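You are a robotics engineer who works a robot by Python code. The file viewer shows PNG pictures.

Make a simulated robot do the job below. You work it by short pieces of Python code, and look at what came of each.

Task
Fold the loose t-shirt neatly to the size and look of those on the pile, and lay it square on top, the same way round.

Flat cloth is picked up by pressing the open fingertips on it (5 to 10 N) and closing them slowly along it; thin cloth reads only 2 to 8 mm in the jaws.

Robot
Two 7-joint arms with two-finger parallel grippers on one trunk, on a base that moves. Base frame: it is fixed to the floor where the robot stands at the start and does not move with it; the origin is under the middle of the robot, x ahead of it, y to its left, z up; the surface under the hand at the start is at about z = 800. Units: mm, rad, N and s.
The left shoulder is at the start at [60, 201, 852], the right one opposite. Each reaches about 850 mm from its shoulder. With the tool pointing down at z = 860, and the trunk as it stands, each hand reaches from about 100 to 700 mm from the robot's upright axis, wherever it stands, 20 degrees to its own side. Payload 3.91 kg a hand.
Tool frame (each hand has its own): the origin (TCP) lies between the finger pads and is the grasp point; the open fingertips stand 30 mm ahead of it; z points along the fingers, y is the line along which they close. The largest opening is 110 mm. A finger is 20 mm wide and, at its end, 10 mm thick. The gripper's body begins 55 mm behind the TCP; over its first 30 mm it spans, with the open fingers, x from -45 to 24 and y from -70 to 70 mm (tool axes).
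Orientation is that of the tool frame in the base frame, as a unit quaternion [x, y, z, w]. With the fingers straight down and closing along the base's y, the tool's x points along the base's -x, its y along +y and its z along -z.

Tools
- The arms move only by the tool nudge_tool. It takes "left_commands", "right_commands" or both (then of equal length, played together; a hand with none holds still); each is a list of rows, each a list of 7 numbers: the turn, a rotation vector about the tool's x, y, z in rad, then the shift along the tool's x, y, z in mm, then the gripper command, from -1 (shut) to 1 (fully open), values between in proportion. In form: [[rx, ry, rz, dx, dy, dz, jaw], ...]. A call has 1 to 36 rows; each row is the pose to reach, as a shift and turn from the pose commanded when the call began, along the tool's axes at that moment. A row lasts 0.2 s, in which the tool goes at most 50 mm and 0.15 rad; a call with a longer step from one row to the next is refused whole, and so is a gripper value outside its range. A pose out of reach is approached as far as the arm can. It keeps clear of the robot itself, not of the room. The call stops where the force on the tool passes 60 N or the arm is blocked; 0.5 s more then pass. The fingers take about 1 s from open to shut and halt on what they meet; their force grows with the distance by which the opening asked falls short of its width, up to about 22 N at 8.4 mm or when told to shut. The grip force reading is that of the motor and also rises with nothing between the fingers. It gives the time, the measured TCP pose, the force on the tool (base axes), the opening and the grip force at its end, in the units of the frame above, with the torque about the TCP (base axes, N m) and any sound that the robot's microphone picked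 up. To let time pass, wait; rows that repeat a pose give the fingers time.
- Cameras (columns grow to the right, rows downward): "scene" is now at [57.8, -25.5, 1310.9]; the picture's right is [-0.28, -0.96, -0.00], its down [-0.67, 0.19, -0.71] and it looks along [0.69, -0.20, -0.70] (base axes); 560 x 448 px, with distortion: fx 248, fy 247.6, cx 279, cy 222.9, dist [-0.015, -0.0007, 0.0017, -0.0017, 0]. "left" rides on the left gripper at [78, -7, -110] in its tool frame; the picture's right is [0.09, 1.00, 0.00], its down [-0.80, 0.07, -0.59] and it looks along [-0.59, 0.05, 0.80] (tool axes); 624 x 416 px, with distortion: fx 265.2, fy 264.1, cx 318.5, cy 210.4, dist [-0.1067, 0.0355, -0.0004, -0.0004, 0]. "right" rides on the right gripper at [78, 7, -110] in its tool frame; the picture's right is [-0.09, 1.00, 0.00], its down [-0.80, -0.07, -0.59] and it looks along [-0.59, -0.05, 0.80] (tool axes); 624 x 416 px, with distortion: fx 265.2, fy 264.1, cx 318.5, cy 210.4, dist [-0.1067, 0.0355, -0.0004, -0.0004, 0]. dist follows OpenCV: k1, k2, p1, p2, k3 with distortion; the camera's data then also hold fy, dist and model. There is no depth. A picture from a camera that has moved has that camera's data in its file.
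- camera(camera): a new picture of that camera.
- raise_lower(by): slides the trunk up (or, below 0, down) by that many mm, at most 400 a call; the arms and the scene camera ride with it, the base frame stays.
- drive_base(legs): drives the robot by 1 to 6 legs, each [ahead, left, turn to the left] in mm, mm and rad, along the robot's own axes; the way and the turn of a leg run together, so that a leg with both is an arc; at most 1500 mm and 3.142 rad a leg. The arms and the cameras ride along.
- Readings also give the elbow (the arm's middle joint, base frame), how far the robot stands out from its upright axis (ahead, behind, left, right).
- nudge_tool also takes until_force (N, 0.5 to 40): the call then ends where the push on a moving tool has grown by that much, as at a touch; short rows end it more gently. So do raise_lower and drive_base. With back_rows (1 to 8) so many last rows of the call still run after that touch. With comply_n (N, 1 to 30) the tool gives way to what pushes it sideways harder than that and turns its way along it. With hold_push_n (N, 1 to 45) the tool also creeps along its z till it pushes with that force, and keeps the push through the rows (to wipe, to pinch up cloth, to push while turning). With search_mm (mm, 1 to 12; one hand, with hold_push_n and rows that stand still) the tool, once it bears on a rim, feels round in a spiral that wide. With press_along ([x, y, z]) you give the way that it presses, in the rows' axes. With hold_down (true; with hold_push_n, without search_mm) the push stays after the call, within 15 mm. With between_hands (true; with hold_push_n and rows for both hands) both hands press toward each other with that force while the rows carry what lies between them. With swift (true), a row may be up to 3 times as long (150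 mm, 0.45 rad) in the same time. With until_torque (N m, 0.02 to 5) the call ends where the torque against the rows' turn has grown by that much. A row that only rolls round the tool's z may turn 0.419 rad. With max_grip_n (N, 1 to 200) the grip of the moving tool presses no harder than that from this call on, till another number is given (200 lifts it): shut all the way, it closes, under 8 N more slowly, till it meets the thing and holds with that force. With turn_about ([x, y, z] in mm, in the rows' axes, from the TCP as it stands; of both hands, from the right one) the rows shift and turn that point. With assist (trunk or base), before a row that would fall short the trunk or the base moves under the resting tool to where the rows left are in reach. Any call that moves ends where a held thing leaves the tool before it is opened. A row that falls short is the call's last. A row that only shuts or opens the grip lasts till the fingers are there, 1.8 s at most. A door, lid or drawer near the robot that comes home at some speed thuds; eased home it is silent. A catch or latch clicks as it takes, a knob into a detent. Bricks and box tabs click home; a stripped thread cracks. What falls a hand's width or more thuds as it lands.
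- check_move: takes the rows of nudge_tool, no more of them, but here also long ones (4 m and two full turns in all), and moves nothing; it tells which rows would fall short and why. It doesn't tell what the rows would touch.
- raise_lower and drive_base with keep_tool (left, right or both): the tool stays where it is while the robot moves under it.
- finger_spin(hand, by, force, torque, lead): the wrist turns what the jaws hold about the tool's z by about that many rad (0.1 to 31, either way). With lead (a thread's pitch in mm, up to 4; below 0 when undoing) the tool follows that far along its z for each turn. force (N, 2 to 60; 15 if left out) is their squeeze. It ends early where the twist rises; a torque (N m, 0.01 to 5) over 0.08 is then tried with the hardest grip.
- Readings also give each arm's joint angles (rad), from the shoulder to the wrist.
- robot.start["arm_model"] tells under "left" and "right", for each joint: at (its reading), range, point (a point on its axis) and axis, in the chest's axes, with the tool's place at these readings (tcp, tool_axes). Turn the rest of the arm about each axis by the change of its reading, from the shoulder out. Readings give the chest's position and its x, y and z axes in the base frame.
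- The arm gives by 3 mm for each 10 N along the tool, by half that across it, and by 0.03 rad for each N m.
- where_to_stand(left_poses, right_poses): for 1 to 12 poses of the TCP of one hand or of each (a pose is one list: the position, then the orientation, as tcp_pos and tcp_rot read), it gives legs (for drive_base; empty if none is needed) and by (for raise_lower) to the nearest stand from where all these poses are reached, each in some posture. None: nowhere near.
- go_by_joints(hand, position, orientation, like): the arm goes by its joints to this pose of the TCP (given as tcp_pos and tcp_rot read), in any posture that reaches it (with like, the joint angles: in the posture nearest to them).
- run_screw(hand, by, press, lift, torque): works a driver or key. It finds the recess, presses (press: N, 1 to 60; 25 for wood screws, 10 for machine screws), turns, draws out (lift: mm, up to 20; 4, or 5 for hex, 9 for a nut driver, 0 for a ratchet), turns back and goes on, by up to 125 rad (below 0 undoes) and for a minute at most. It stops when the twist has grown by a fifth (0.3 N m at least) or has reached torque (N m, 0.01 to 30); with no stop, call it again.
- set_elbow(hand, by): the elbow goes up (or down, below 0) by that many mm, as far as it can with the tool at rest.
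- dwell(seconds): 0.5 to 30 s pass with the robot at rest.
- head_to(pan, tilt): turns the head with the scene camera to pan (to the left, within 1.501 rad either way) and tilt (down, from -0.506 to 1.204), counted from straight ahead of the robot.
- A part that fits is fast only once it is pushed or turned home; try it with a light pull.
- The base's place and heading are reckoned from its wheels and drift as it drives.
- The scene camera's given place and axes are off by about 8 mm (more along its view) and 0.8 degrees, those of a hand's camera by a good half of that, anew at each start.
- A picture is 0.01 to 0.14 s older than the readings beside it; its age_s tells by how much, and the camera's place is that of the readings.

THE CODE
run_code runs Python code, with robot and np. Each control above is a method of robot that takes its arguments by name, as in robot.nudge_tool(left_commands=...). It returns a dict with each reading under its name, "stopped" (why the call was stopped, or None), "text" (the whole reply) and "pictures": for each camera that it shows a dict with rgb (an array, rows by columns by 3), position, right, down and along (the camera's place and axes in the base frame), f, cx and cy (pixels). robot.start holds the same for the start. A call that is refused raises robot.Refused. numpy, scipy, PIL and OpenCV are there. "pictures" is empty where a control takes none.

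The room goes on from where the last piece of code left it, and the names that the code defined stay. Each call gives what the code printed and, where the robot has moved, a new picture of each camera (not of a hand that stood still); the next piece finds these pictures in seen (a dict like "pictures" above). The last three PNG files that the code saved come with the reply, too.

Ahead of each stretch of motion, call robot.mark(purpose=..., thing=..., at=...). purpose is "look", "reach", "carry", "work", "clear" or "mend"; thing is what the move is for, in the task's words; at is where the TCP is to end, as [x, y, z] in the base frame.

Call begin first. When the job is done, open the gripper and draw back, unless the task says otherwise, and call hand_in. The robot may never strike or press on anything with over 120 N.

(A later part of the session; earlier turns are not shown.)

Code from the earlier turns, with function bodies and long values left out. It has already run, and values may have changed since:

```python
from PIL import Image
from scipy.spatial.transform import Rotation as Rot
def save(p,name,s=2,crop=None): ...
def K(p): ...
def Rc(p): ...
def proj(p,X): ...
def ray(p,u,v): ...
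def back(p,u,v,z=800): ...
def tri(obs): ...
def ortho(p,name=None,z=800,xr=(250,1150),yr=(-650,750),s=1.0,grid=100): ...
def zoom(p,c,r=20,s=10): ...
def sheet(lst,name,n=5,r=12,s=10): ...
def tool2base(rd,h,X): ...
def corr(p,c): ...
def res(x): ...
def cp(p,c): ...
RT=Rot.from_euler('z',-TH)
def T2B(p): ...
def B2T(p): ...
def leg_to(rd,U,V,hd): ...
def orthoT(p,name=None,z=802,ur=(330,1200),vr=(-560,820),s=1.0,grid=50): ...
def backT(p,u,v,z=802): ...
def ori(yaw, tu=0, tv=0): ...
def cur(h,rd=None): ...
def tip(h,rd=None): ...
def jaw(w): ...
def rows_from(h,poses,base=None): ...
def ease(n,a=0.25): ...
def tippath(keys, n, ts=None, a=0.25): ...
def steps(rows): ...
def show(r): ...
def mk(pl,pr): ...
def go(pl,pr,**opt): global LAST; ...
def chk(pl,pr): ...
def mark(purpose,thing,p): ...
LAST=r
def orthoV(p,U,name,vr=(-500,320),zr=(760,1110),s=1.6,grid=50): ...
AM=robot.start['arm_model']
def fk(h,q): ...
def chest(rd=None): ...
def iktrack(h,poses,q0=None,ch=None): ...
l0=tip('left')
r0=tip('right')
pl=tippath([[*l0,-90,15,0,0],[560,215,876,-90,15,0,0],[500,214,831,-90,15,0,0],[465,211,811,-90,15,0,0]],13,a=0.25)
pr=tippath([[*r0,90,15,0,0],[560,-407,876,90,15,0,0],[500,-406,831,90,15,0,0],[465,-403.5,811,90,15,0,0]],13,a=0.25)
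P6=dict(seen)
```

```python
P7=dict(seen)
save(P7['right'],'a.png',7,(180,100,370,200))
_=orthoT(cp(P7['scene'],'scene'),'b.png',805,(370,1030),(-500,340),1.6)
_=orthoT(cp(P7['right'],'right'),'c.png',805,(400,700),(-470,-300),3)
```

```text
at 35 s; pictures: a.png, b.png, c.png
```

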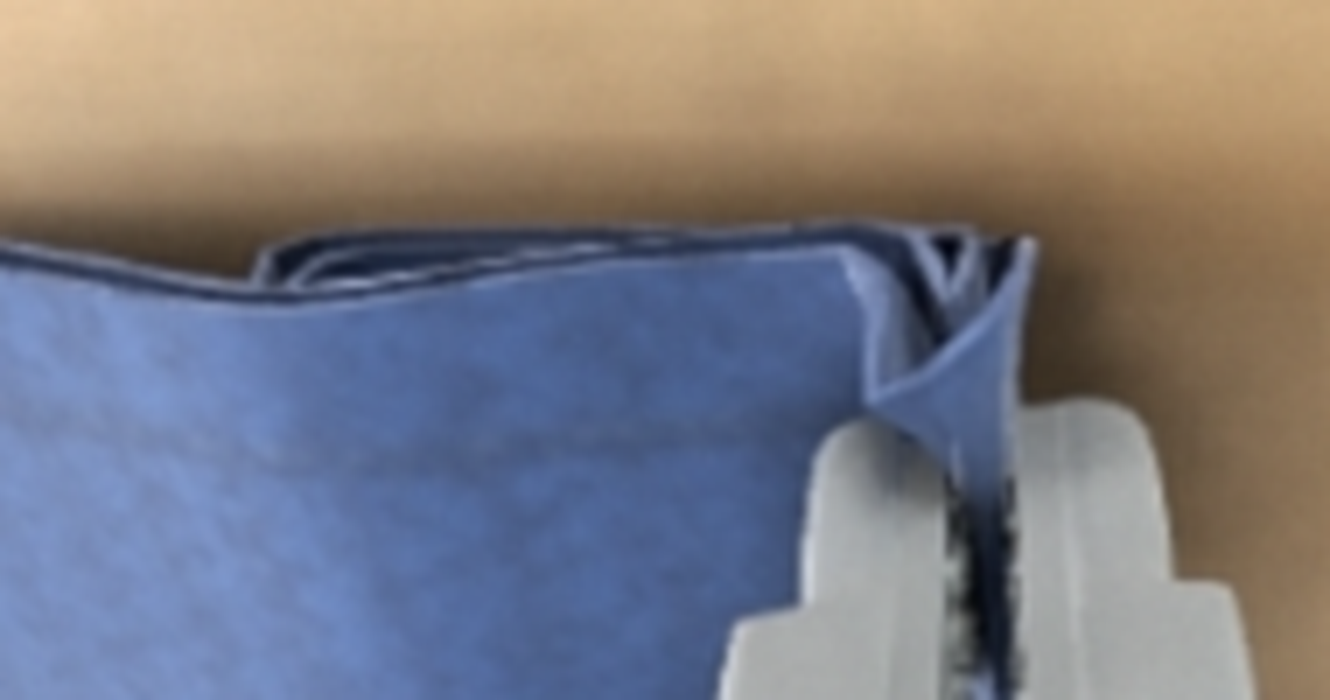

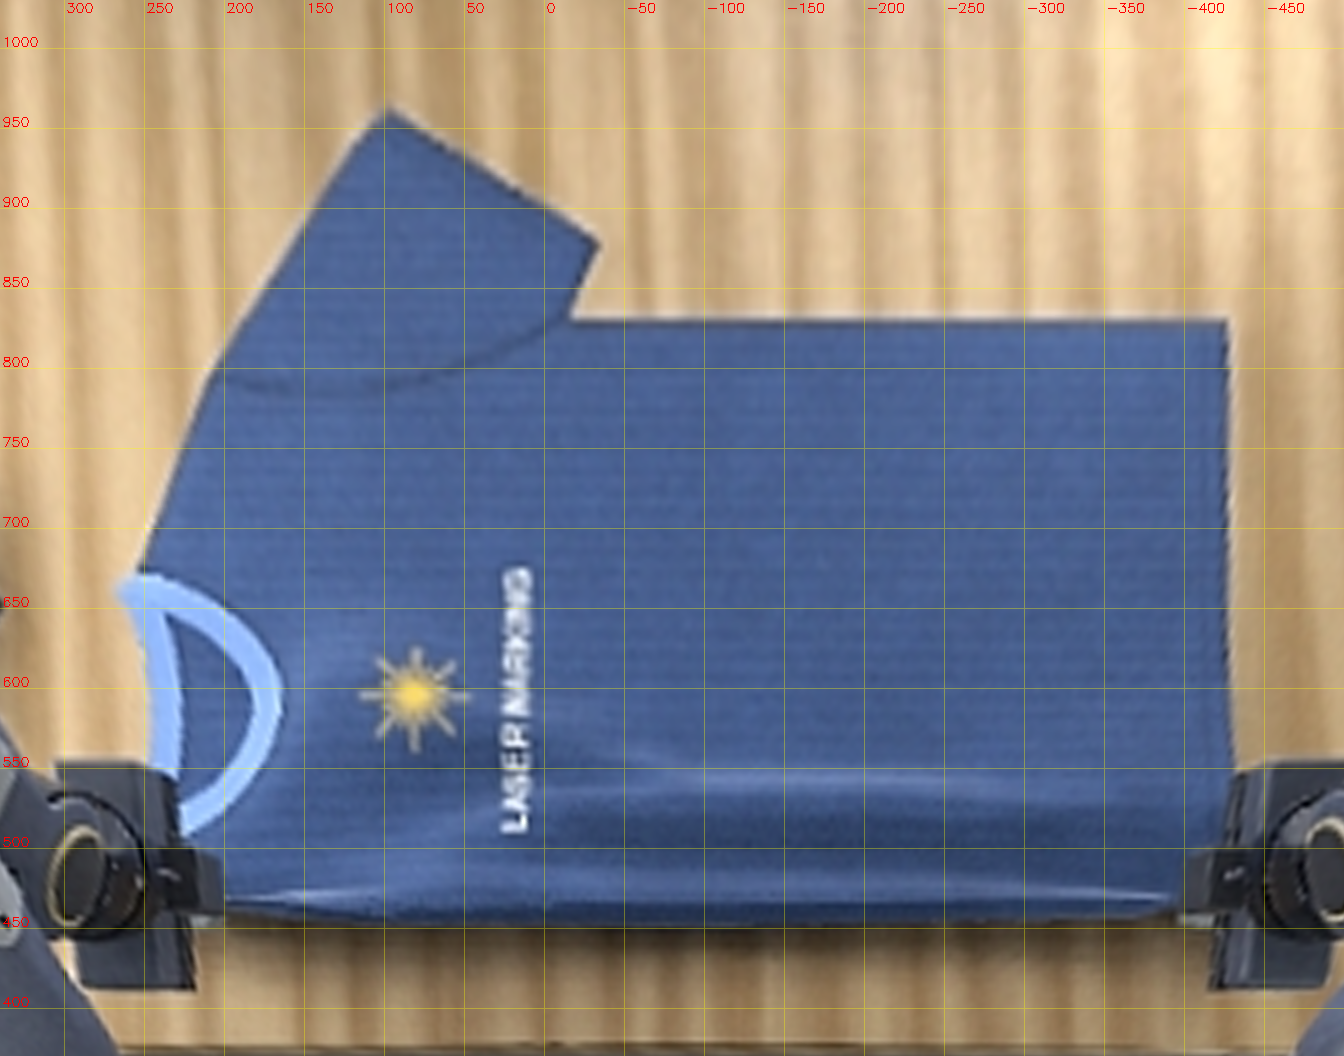

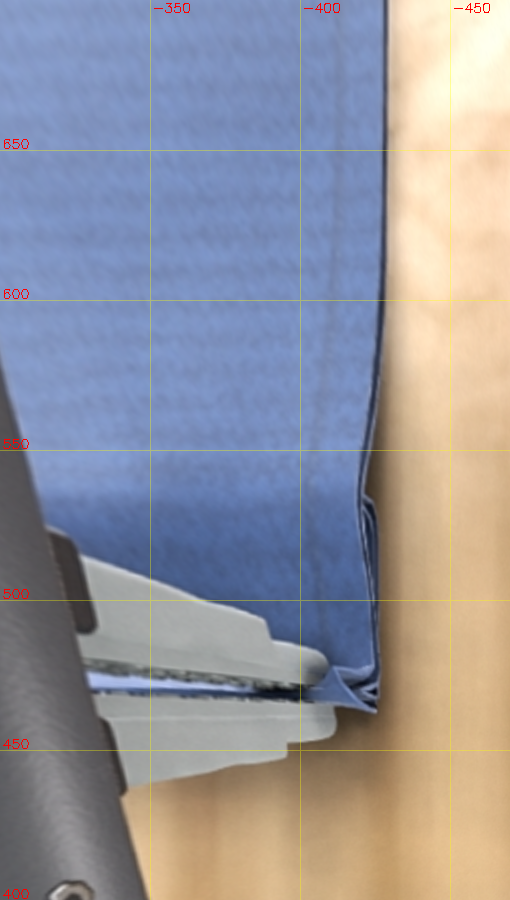

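```python
mark('clear','loose t-shirt, near fold',[440,211,890])
l0=tip('left'); r0=tip('right')
def rel(t0,yaw):
    ks=[(0,0,10),(-4,0,20),(-9,1,28),(-12,4,32),(-15,14,34),(-16,30,36),(-12,48,40)]
    out=[]
    for du,dz,w in ks:
        R=ori(yaw,15,0); out.append((t0+[du,0,dz]-R.apply([0,0,30]),R,w))
    return out
pl=rel(l0,-90); pr=rel(r0,90)
r=go(pl,pr)
mark('reach','loose t-shirt, far fold line',[725,210,845])
l0=tip('left'); r0=tip('right')
pl=tippath([[*l0,-90,15,0,40],[520,210,885,-90,10,0,46],[680,210,875,-90,1,0,52],[725,210,835,-90,0,0,52],[725,210,811,-90,0,0,52]],12)
pr=tippath([[*r0,90,15,0,40],[520,-403,885,90,10,0,46],[680,-403,875,90,1,0,52],[725,-403,835,90,0,0,52],[725,-403,811,90,0,0,52]],12)
r=go(pl,pr)
```

```text
t 36.7 stopped: None
left tip [453.  210.8 859.2] z-axis [ 0.26 -0.   -0.96] x-axis [-0.01  1.   -0.  ] F [-0.   0.1 -0.2] w 39.7 gf 0.1 elbow [ 333.  200. 1393.] q [-0.108, 0.449, -0.637, 2.433, -0.885, -0.089, -1.145]
right tip [ 453.3 -403.7  858.5] z-axis [ 0.26  0.   -0.97] x-axis [ 0. -1. -0.] F [ 0.4 -0.4 -0.6] w 40.1 gf 0.0 elbow [ 325. -400. 1391.] q [0.016, 0.417, -0.545, 2.414, -0.852, -0.052, -1.237]
t 39.5 stopped: None
left tip [724.9 209.9 809.8] z-axis [-0. -0. -1.] x-axis [ 0.  1. -0.] F [-0.1  0.1  0.3] w 51.7 gf 0.1 elbow [ 474.  234. 1233.] q [0.244, 1.059, 0.072, 1.141, -0.51, 0.934, -1.478]
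right tip [ 725.3 -404.8  810.9] z-axis [ 0. -0. -1.] x-axis [-0.01 -1.    0.  ] F [-0.1 -0.1  0. ] w 52.2 gf 0.1 elbow [ 473. -418. 1235.] q [0.248, 1.051, 0.038, 1.136, -0.48, 0.927, -1.51]
at 39 s; pictures: scene, right, left
```

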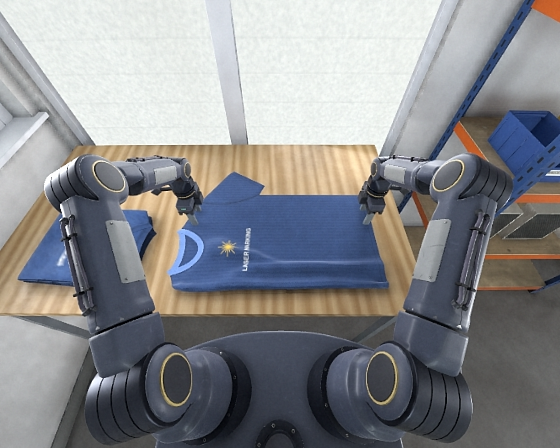

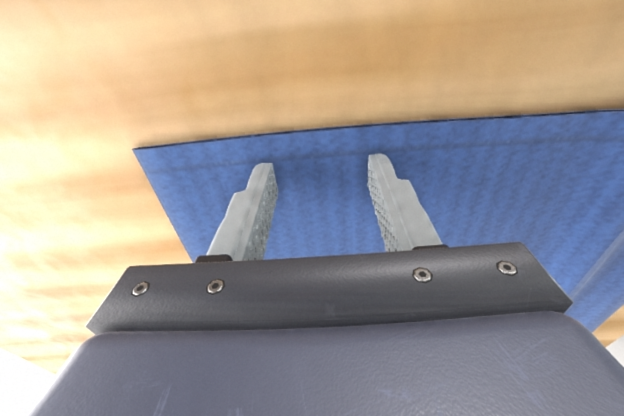

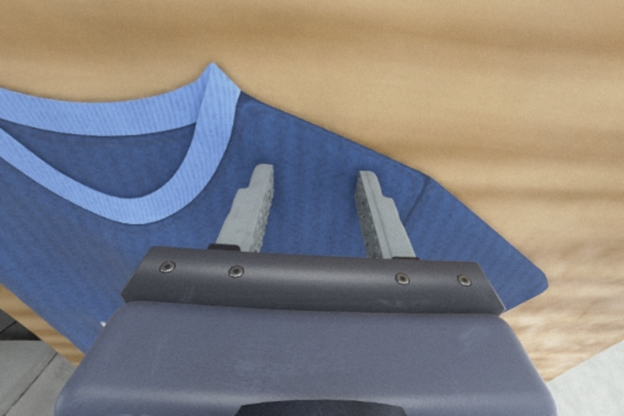

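```python
P8=dict(seen)
_=orthoT(cp(P8['scene'],'scene'),'b.png',805,(370,1030),(-500,340),1.6)
a=orthoT(cp(P8['left'],'left'),None,802,(560,880),(130,300),3); b=orthoT(cp(P8['right'],'right'),None,802,(560,880),(-470,-300),3)
Image.fromarray(np.hstack([a,b])).save('c.png')
```

```text
at 39 s; pictures: b.png, c.png
```

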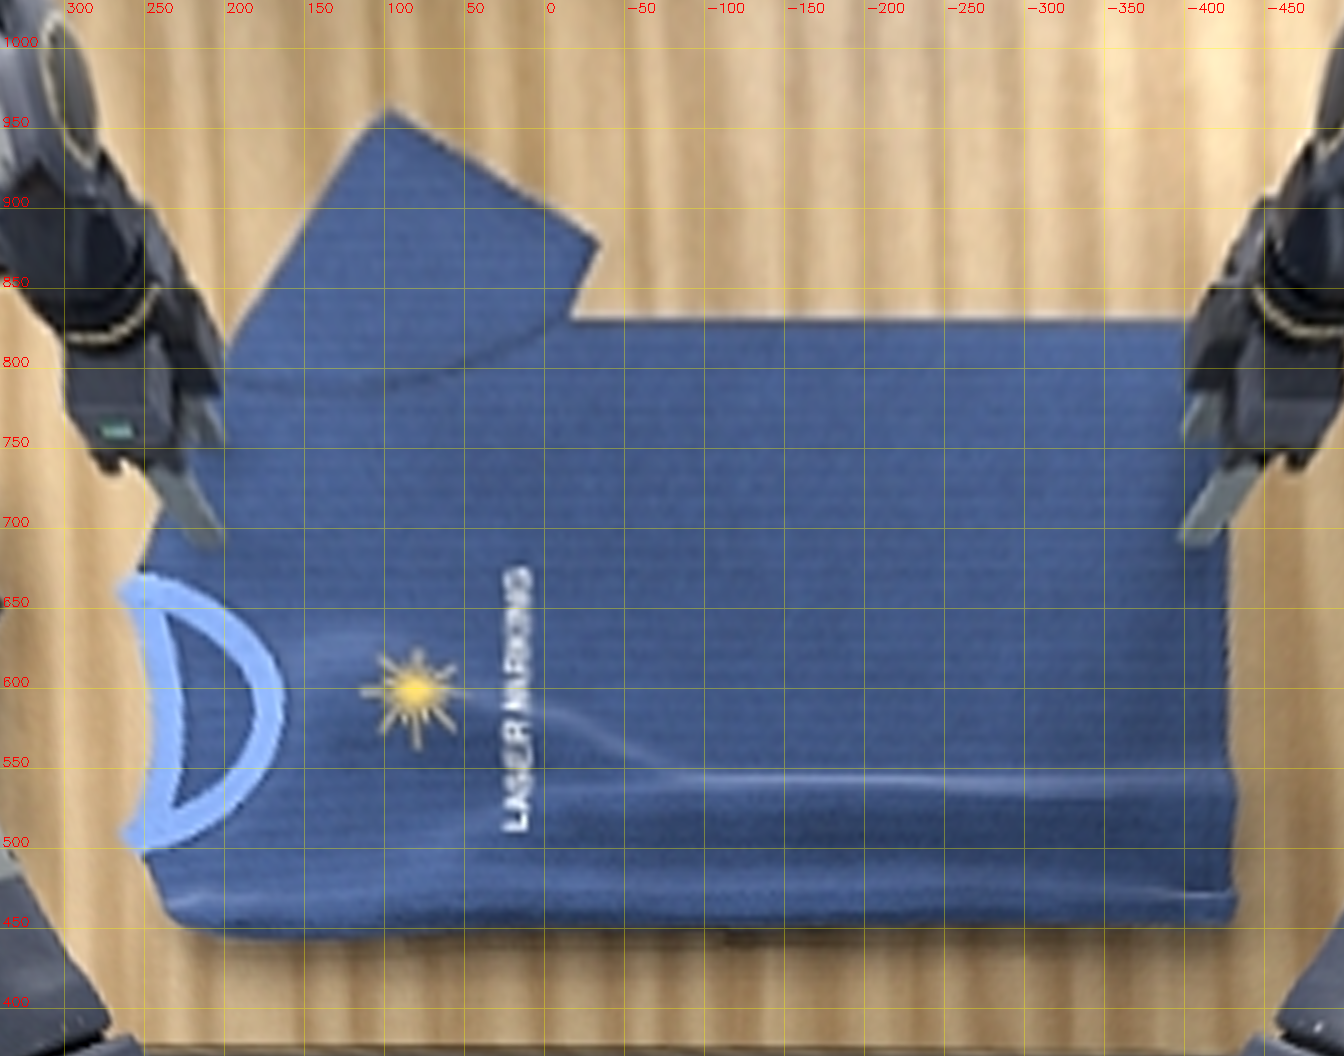

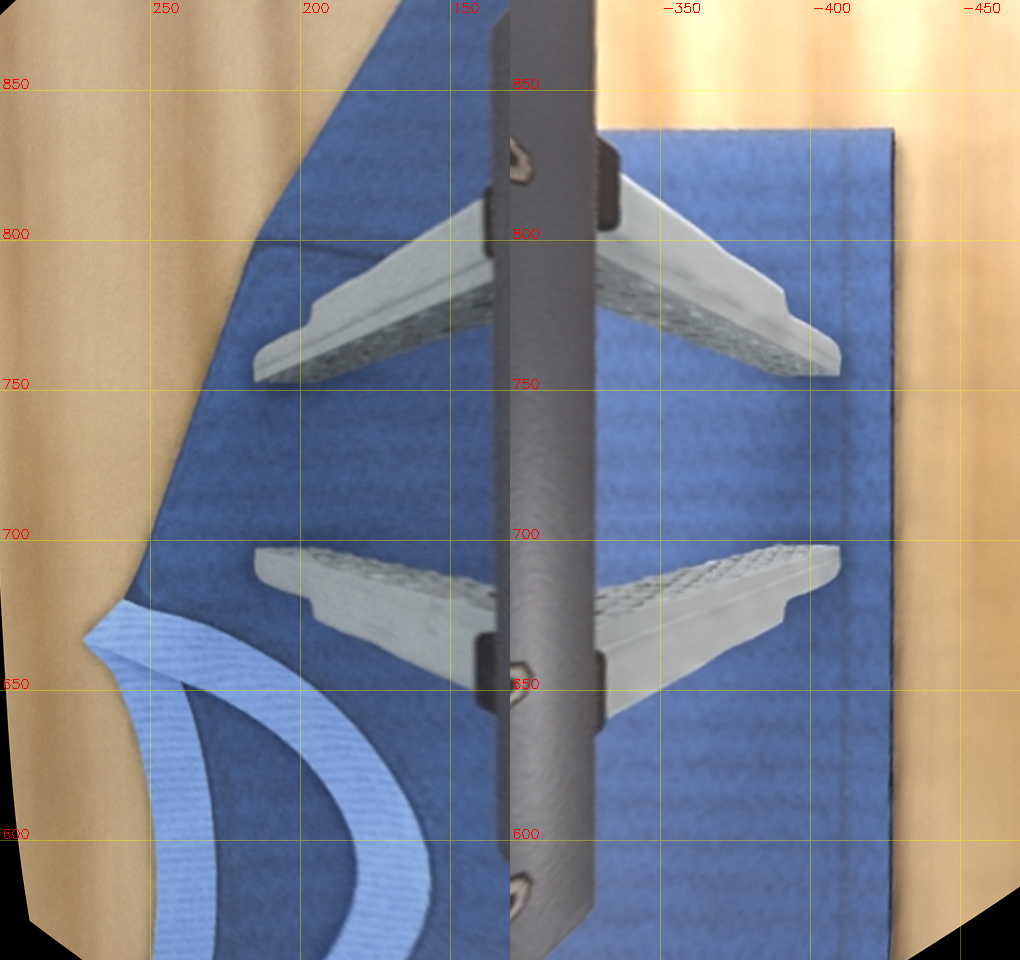

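```python
mark('reach','loose t-shirt, far fold line',[728,210,831])
def pinchposes(t,yaw,w0,ztouch):
    R=ori(yaw); P=lambda z:np.array([t[0],t[1],z+30.])
    ws=list(np.arange(w0-5,7,-5.))+[0,0,0]
    return [(P(ztouch+2),R,w0),(P(ztouch),R,w0),(P(ztouch),R,w0),(P(ztouch),R,w0)]+[(P(ztouch),R,w) for w in ws]
pl=pinchposes([728,210],-90,58,805); pr=pinchposes([728,-403],90,58,805)
r=go(pl,pr,hold_push_n=9)
mark('work','loose t-shirt, tuck far side under',[690,213,892])
l0=tip('left'); r0=tip('right')
pl=tippath([[*l0,-90,0,0,0],[724,211,815,-90,0,0,0],[680,213,862,-90,0,0,0]],7,a=0.4)
pr=tippath([[*r0,90,0,0,0],[724,-403.5,815,90,0,0,0],[680,-406,862,90,0,0,0]],7,a=0.4)
r=go(pl,pr)
```

```text
t 44.7 stopped: None
left tip [728.4 209.7 802.6] z-axis [ 0. -0. -1.] x-axis [-0.  1. -0.] F [-0.8 -0.4  8.4] w 6.4 gf 18.4 elbow [ 477.  234. 1226.] q [0.246, 1.082, 0.072, 1.121, -0.51, 0.923, -1.478]
right tip [ 729.3 -402.9  802. ] z-axis [ 0.01  0.   -1.  ] x-axis [ 0. -1. -0.] F [0.3 0.6 9.9] w 4.5 gf 20.8 elbow [ 477. -417. 1226.] q [0.253, 1.079, 0.045, 1.11, -0.478, 0.916, -1.522]
t 46.5 stopped: None
left tip [679.7 213.2 858.3] z-axis [-0. -0. -1.] x-axis [ 0.  1. -0.] F [-0.2 -0.9  0. ] w 6.4 gf 18.4 elbow [ 435.  244. 1289.] q [0.239, 0.855, 0.068, 1.384, -0.513, 0.901, -1.449]
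right tip [ 678.9 -404.9  858. ] z-axis [-0.01 -0.   -1.  ] x-axis [-0. -1.  0.] F [ 0.4  1.1 -0.4] w 4.5 gf 20.8 elbow [ 435. -425. 1290.] q [0.237, 0.852, 0.035, 1.377, -0.485, 0.899, -1.48]
at 47 s; pictures: scene, right, left
```

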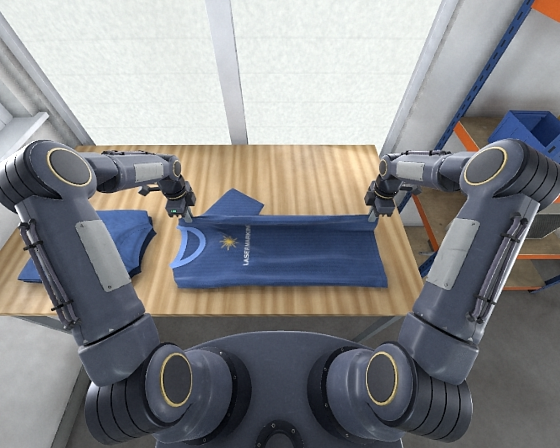

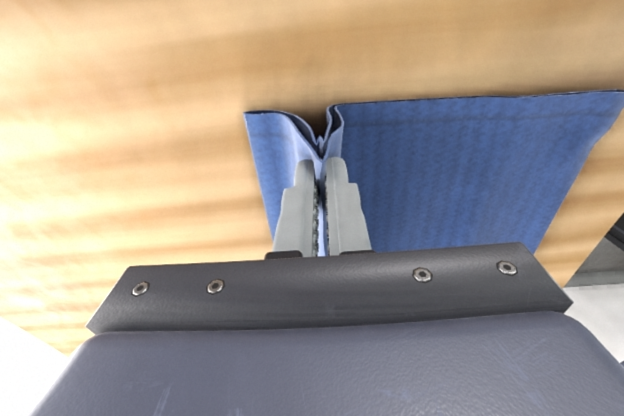

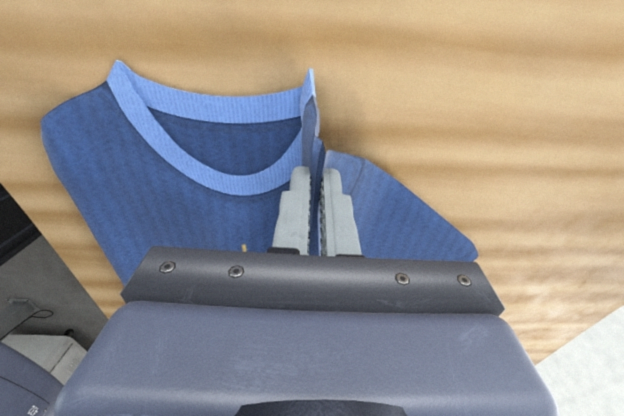

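```python
P9=dict(seen)
save(P9['right'],'a.png',9,(235,85,385,185))
save(P9['scene'],'c.png',5,(160,165,410,310))
```

```text
at 47 s; pictures: a.png, c.png
```

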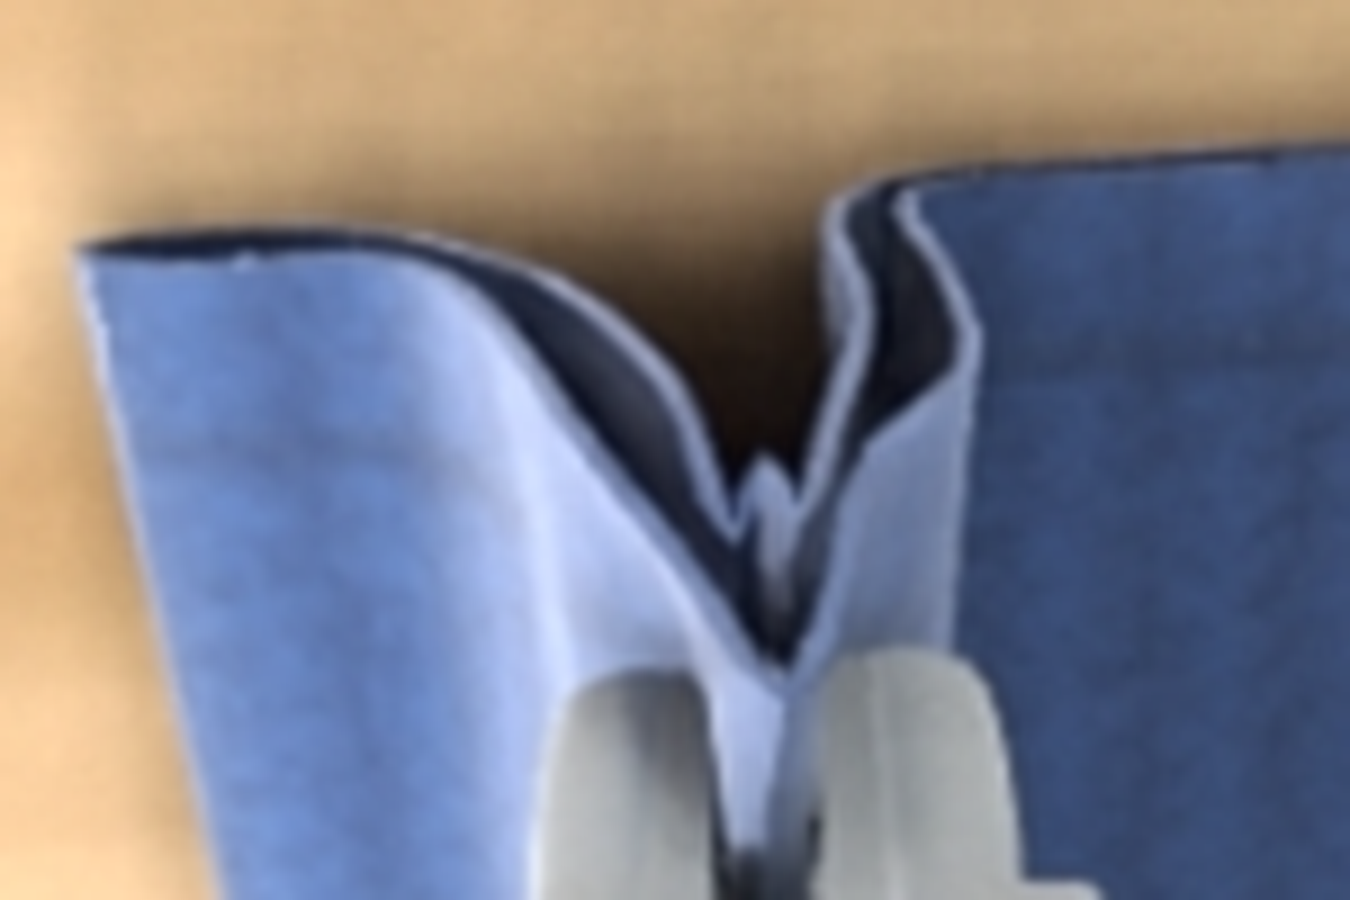

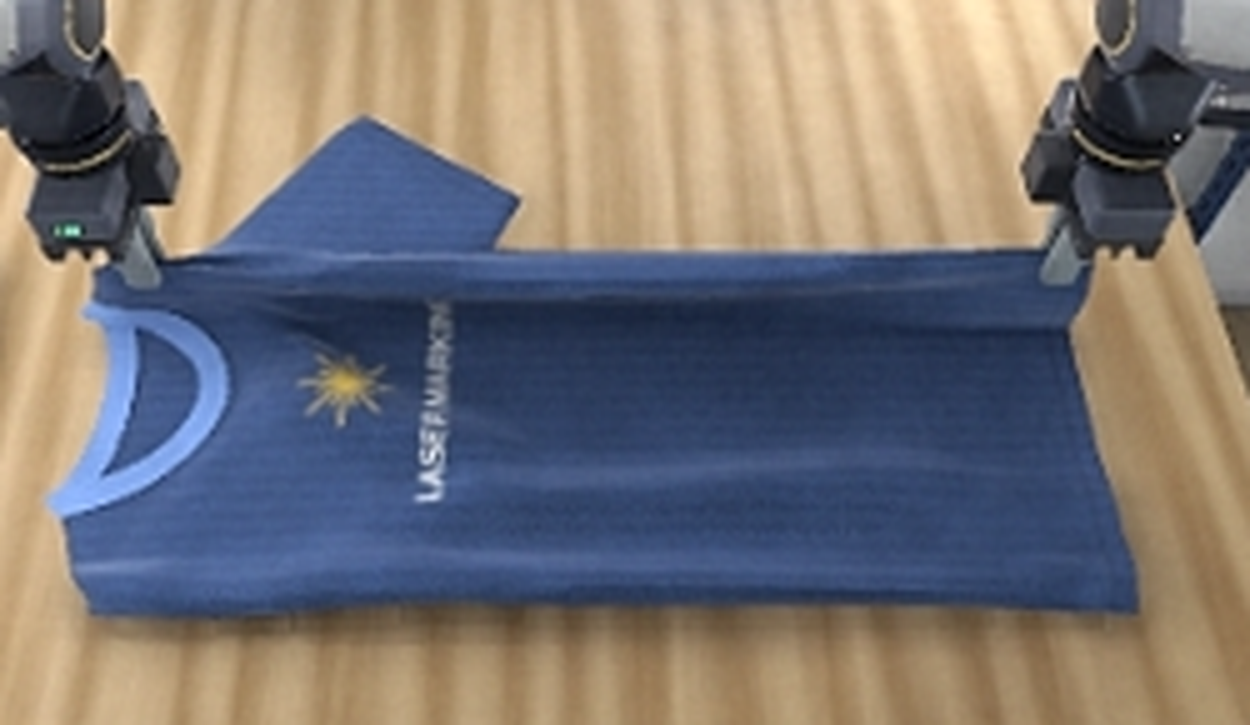

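```python
mark('work','loose t-shirt, tuck far side under',[492,215,1073])
l0=tip('left'); r0=tip('right')
pl=tippath([[*l0,-90,0,0,0],[645,214,902,-90,0,0,0],[570,215,982,-90,0,0,0],[492,215,1043,-90,0,0,0]],18,a=0.3)
pr=tippath([[*r0,90,0,0,0],[645,-406.5,902,90,0,0,0],[570,-407,982,90,0,0,0],[492,-407.5,1043,90,0,0,0]],18,a=0.3)
r=go(pl,pr)
```

```text
t 50.7 stopped: None
left tip [ 492.   213.8 1042.6] z-axis [-0. -0. -1.] x-axis [ 0.  1. -0.] F [ 0.  -1.5 -0.2] w 6.4 gf 18.1 elbow [ 213.  231. 1416.] q [0.236, 0.075, 0.122, 1.946, -0.398, 1.117, -1.513]
right tip [ 491.7 -408.4 1043.2] z-axis [-0.    0.01 -1.  ] x-axis [-0.   -1.   -0.01] F [ 0.   1.9 -0.5] w 4.5 gf 21.3 elbow [ 210. -413. 1416.] q [0.243, 0.068, 0.084, 1.934, -0.386, 1.114, -1.56]
at 51 s; pictures: scene, right, left
```

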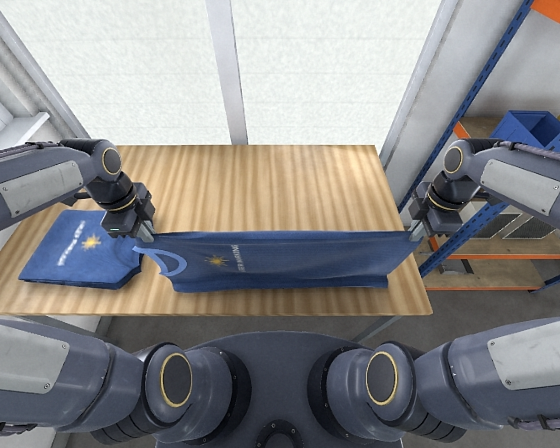

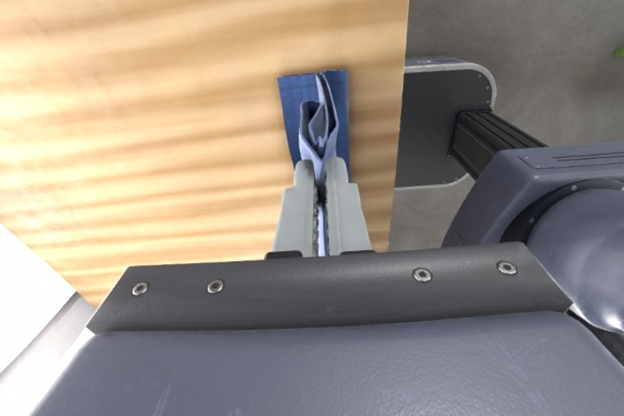

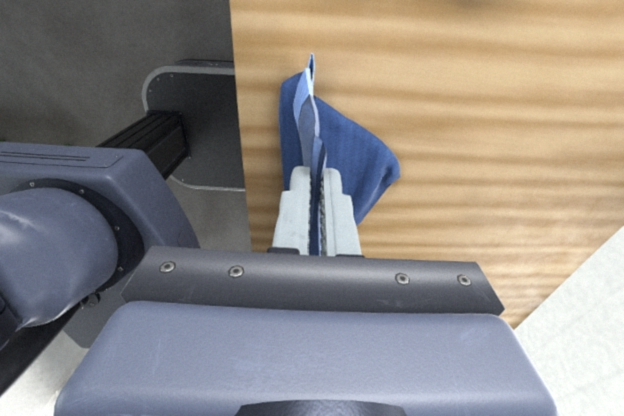

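```python
P10=dict(seen)
save(P10['left'],'a.png',6,(260,40,420,240))
save(P10['right'],'b.png',8,(260,55,370,185))
a=orthoT(cp(P10['left'],'left'),None,803,(400,740),(-60,300),2); b=orthoT(cp(P10['right'],'right'),None,803,(400,740),(-470,-200),2)
Image.fromarray(np.hstack([a,b])).save('c.png')
```

```text
at 51 s; pictures: a.png, b.png, c.png
```

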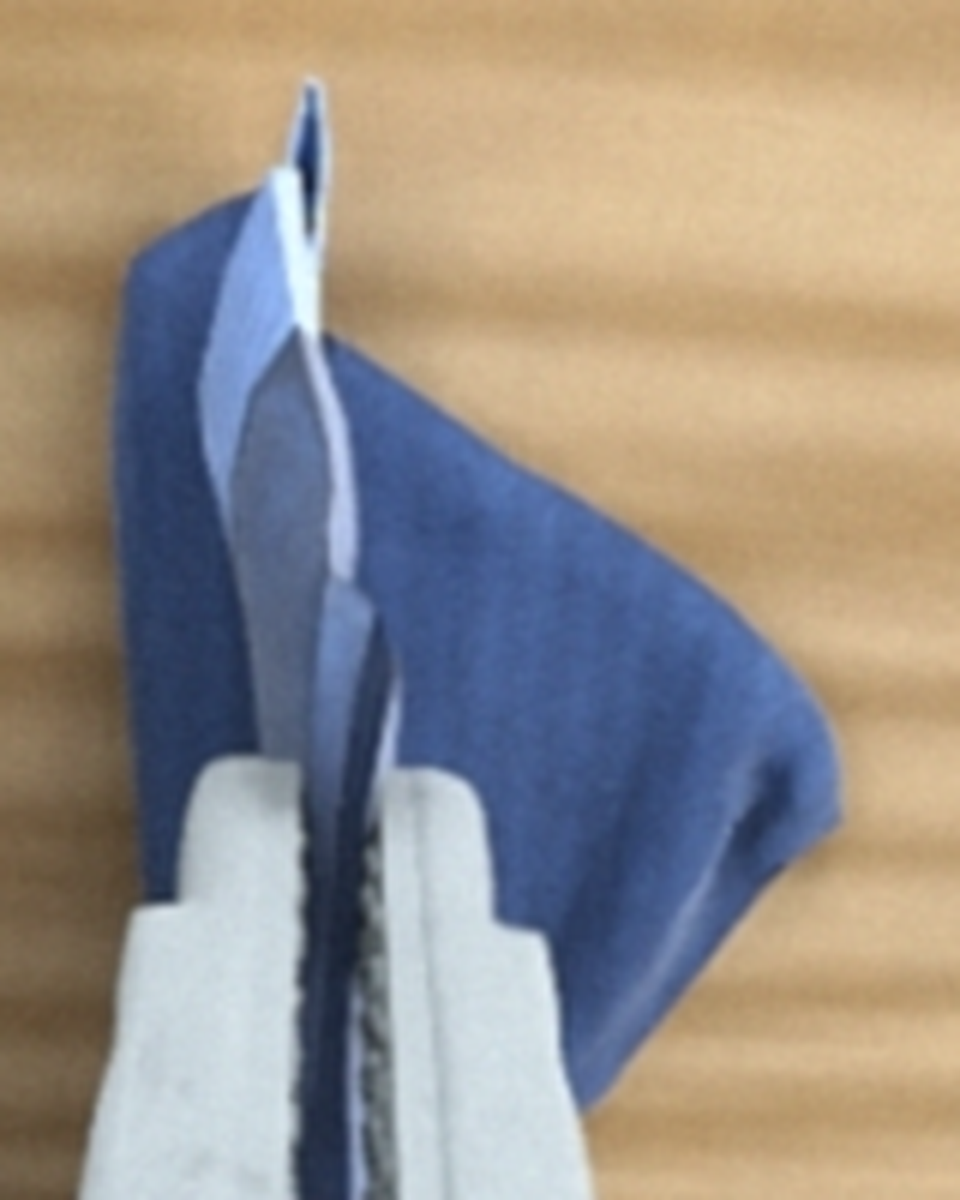

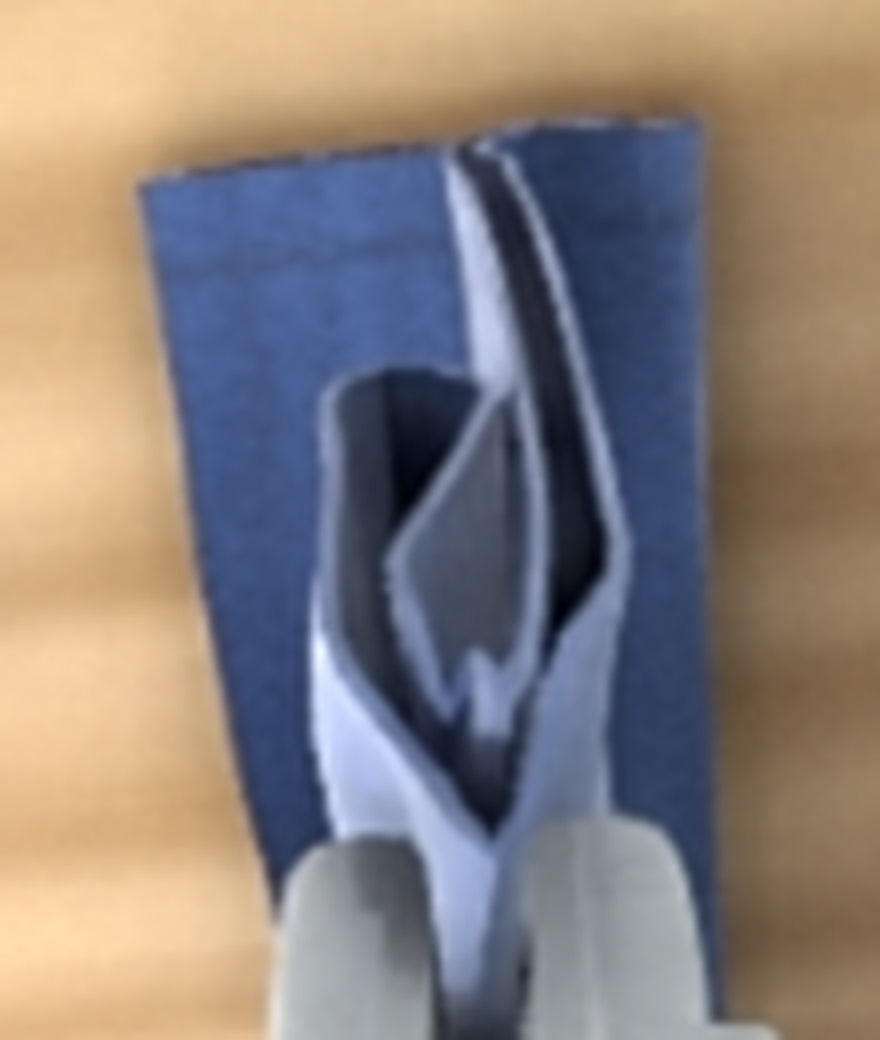

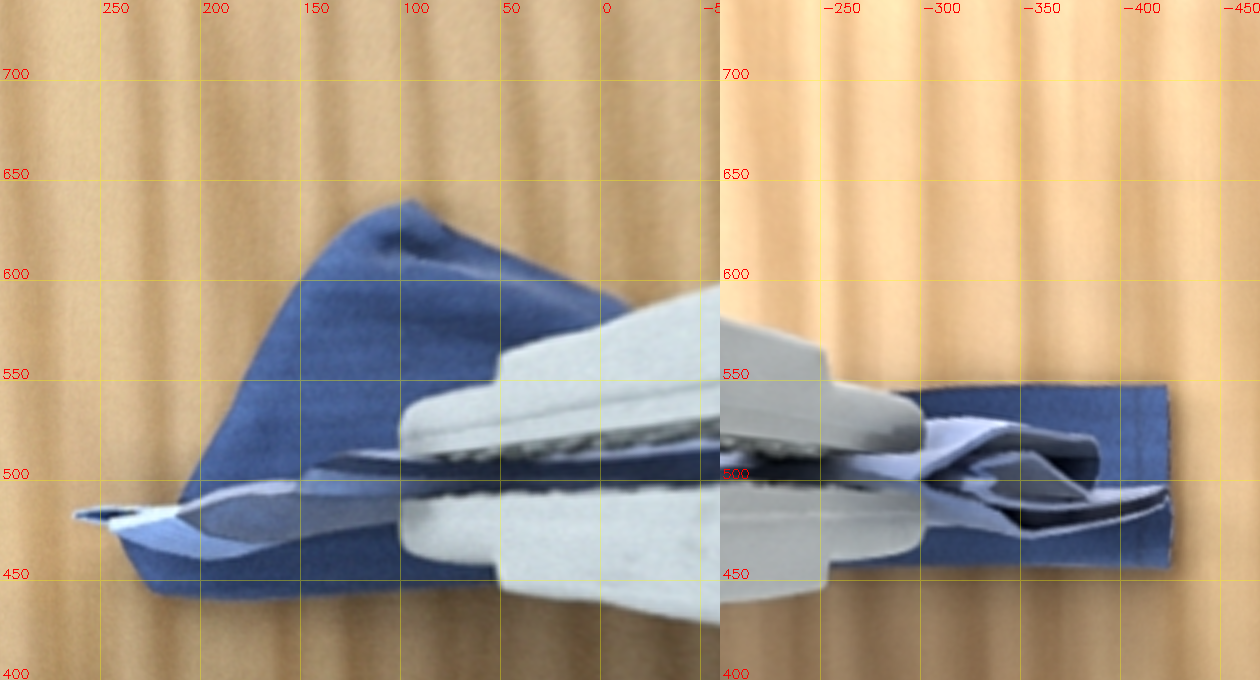

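```python
mark('work','loose t-shirt, tuck far side under',[716,211,842])
l0=tip('left'); r0=tip('right')
ks=[(510,1024,-1),(620,889,-9),(675,838,-12),(710,812,-12)]
pl=tippath([[*l0,-90,0,0,0]]+[[u,v,z,-90,t,0,0] for (u,z,t),v in zip(ks,(214.5,214.5,213.5,211))],24,a=0.2)
pr=tippath([[*r0,90,0,0,0]]+[[u,v,z,90,t,0,0] for (u,z,t),v in zip(ks,(-407.5,-407.5,-406,-403.5))],24,a=0.2)
c=robot.check_move(**mk(pl,pr)); print(c['text'])
if 'every row is in reach' in c['text']: r=go(pl,pr)
```

```text
every row is in reach
t 56.2 stopped: None
left tip [710.5 213.4 813.6] z-axis [-0.2   0.   -0.98] x-axis [-0.  1.  0.] F [ 0.  -0.8  0.3] w 6.2 gf 17.3 elbow [ 488.  224. 1207.] q [0.23, 1.15, 0.068, 0.944, -0.471, 1.229, -1.527]
right tip [ 710.4 -403.7  811.8] z-axis [-0.21  0.   -0.98] x-axis [ 0. -1. -0.] F [-0.3  0.9 -0.2] w 4.5 gf 21.0 elbow [ 488. -407. 1205.] q [0.237, 1.155, 0.049, 0.927, -0.45, 1.234, -1.562]
at 56 s; pictures: scene, right, left
```

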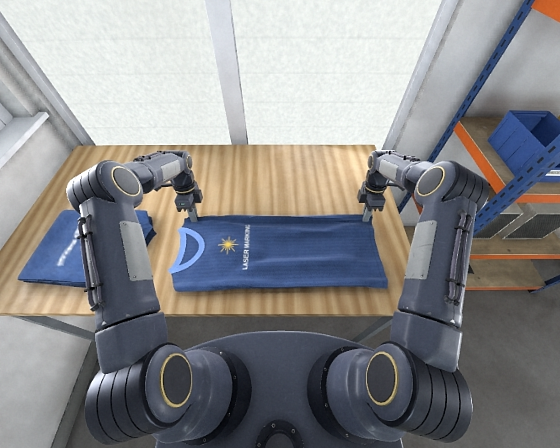

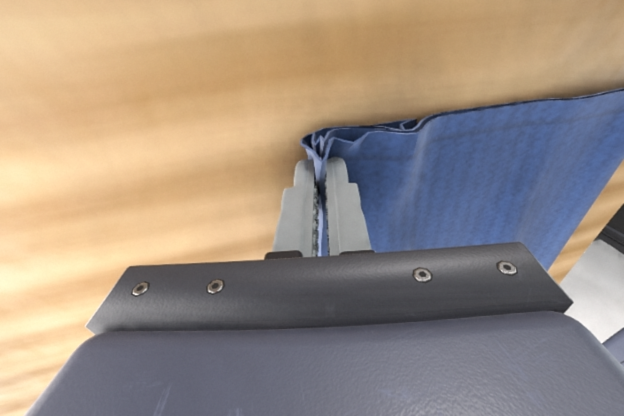

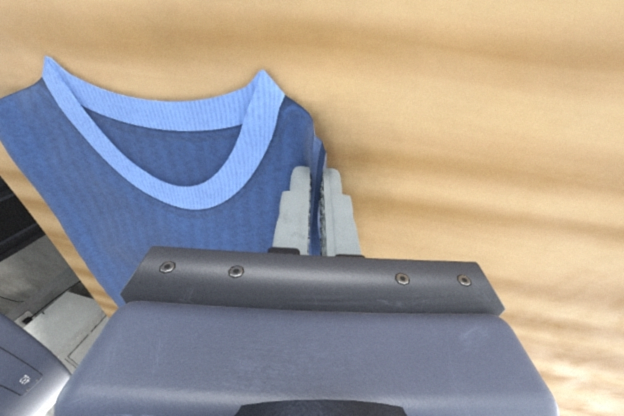

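```python
P11=dict(seen)
save(P11['right'],'a.png',7,(285,90,485,190))
_=orthoT(cp(P11['scene'],'scene'),'b.png',808,(370,830),(-500,340),1.6)
a=orthoT(cp(P11['left'],'left'),None,808,(440,780),(130,300),3); b=orthoT(cp(P11['right'],'right'),None,808,(440,780),(-470,-300),3)
Image.fromarray(np.hstack([a,b])).save('c.png')
```

```text
at 56 s; pictures: a.png, b.png, c.png
```

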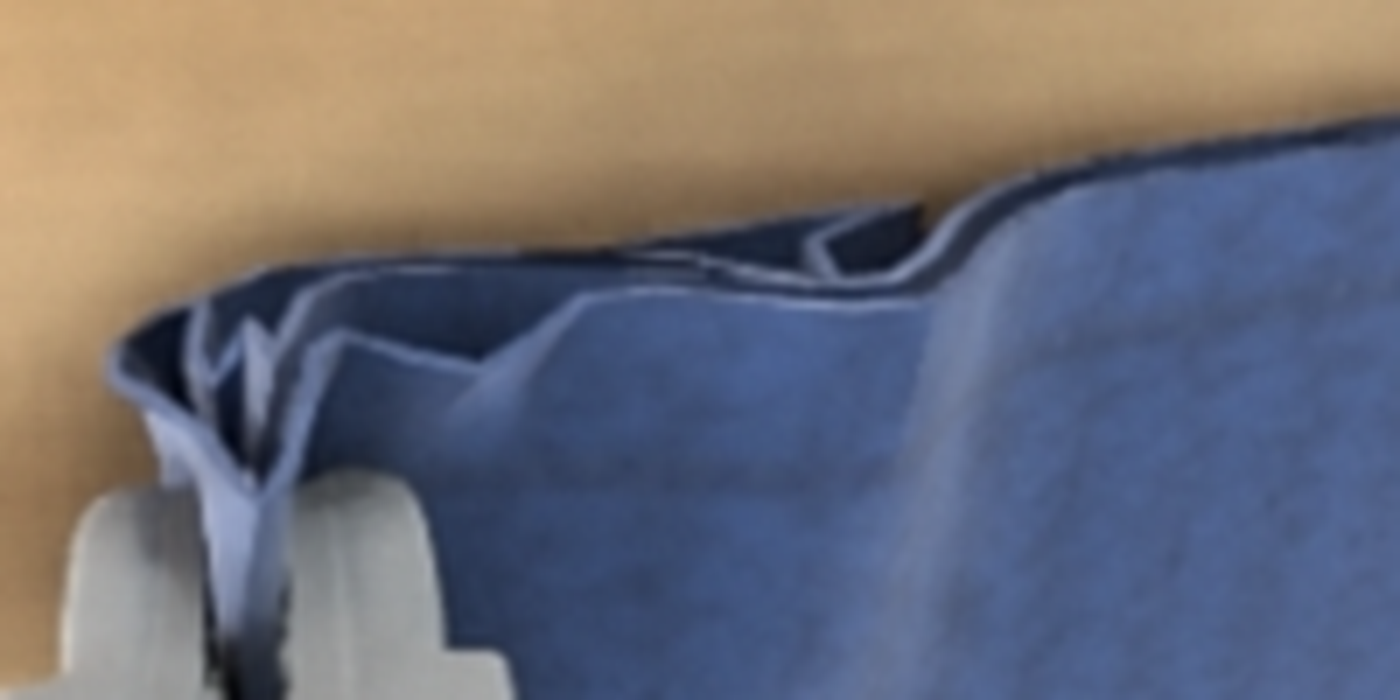

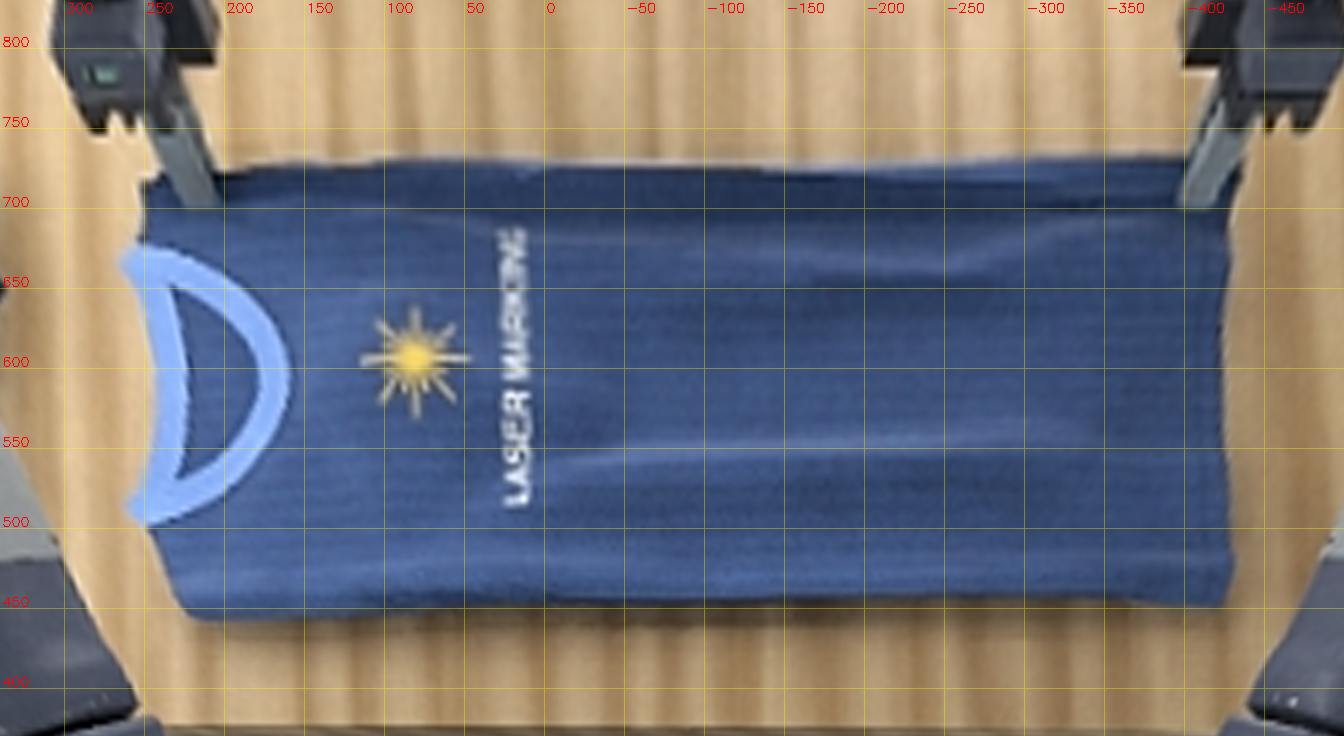

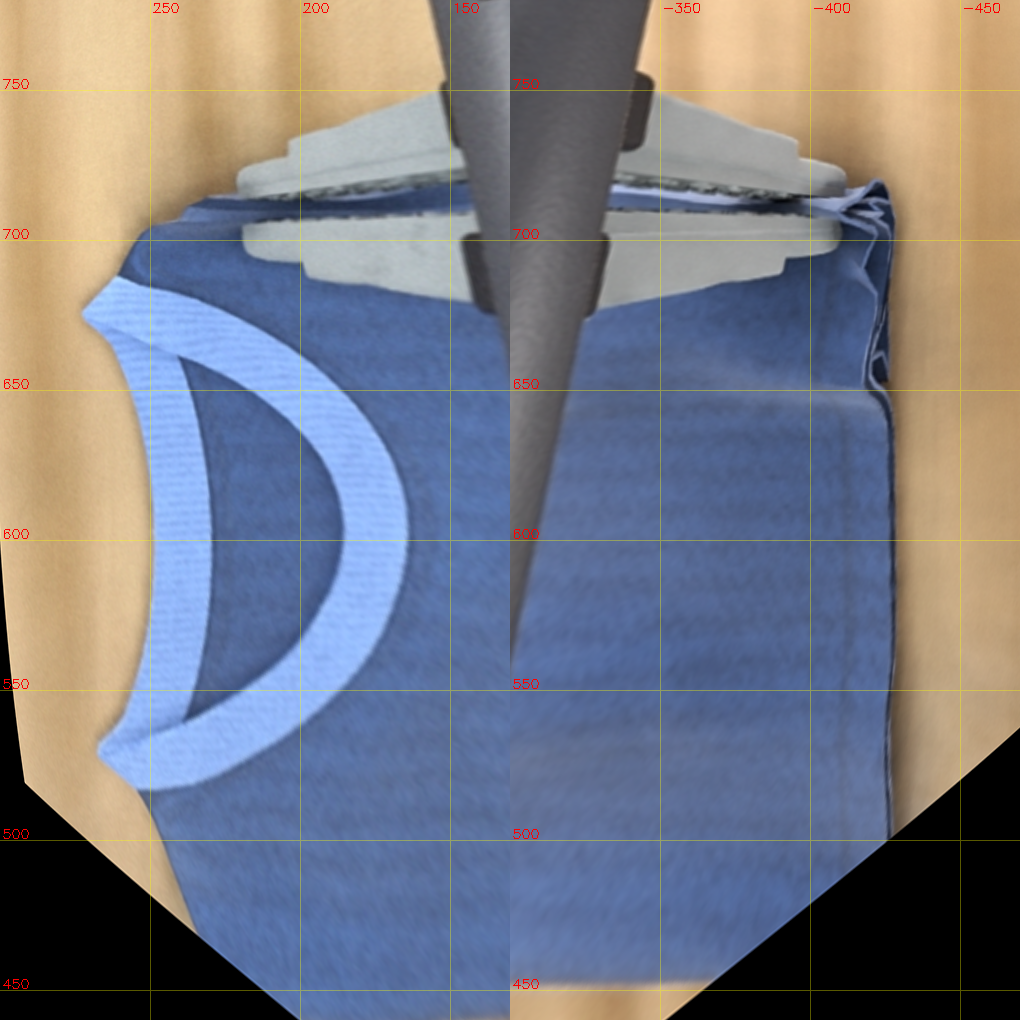

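```python
mark('clear','loose t-shirt, far fold',[740,211,895])
l0=tip('left'); r0=tip('right')
def rel2(t0,yaw,pull):
    ks=[(pull*.6,0,0),(pull,0,0),(pull+1,0,12),(pull+5,0,22),(pull+10,1,30),(pull+13,4,34),(pull+16,14,36),(pull+17,32,40),(pull+14,52,44)]
    out=[]
    for du,dz,w in ks:
        R=ori(yaw,-12,0); out.append((t0+[du,0,dz]-R.apply([0,0,30]),R,w))
    return out
r=go(rel2(l0,-90,4),rel2(r0,90,8))
```

```text
t 58.7 stopped: None
left tip [729.6 213.3 865.3] z-axis [-0.21  0.   -0.98] x-axis [0. 1. 0.] F [0.  0.  0.3] w 44.4 gf 0.0 elbow [ 488.  216. 1217.] q [0.194, 1.129, 0.08, 0.817, -0.456, 1.386, -1.562]
right tip [ 733.4 -404.1  864. ] z-axis [-0.21 -0.   -0.98] x-axis [-0. -1.  0.] F [0.1 0.2 0.1] w 44.3 gf 0.0 elbow [ 490. -397. 1212.] q [0.199, 1.145, 0.056, 0.777, -0.435, 1.4, -1.585]
at 59 s; pictures: scene, right, left
```

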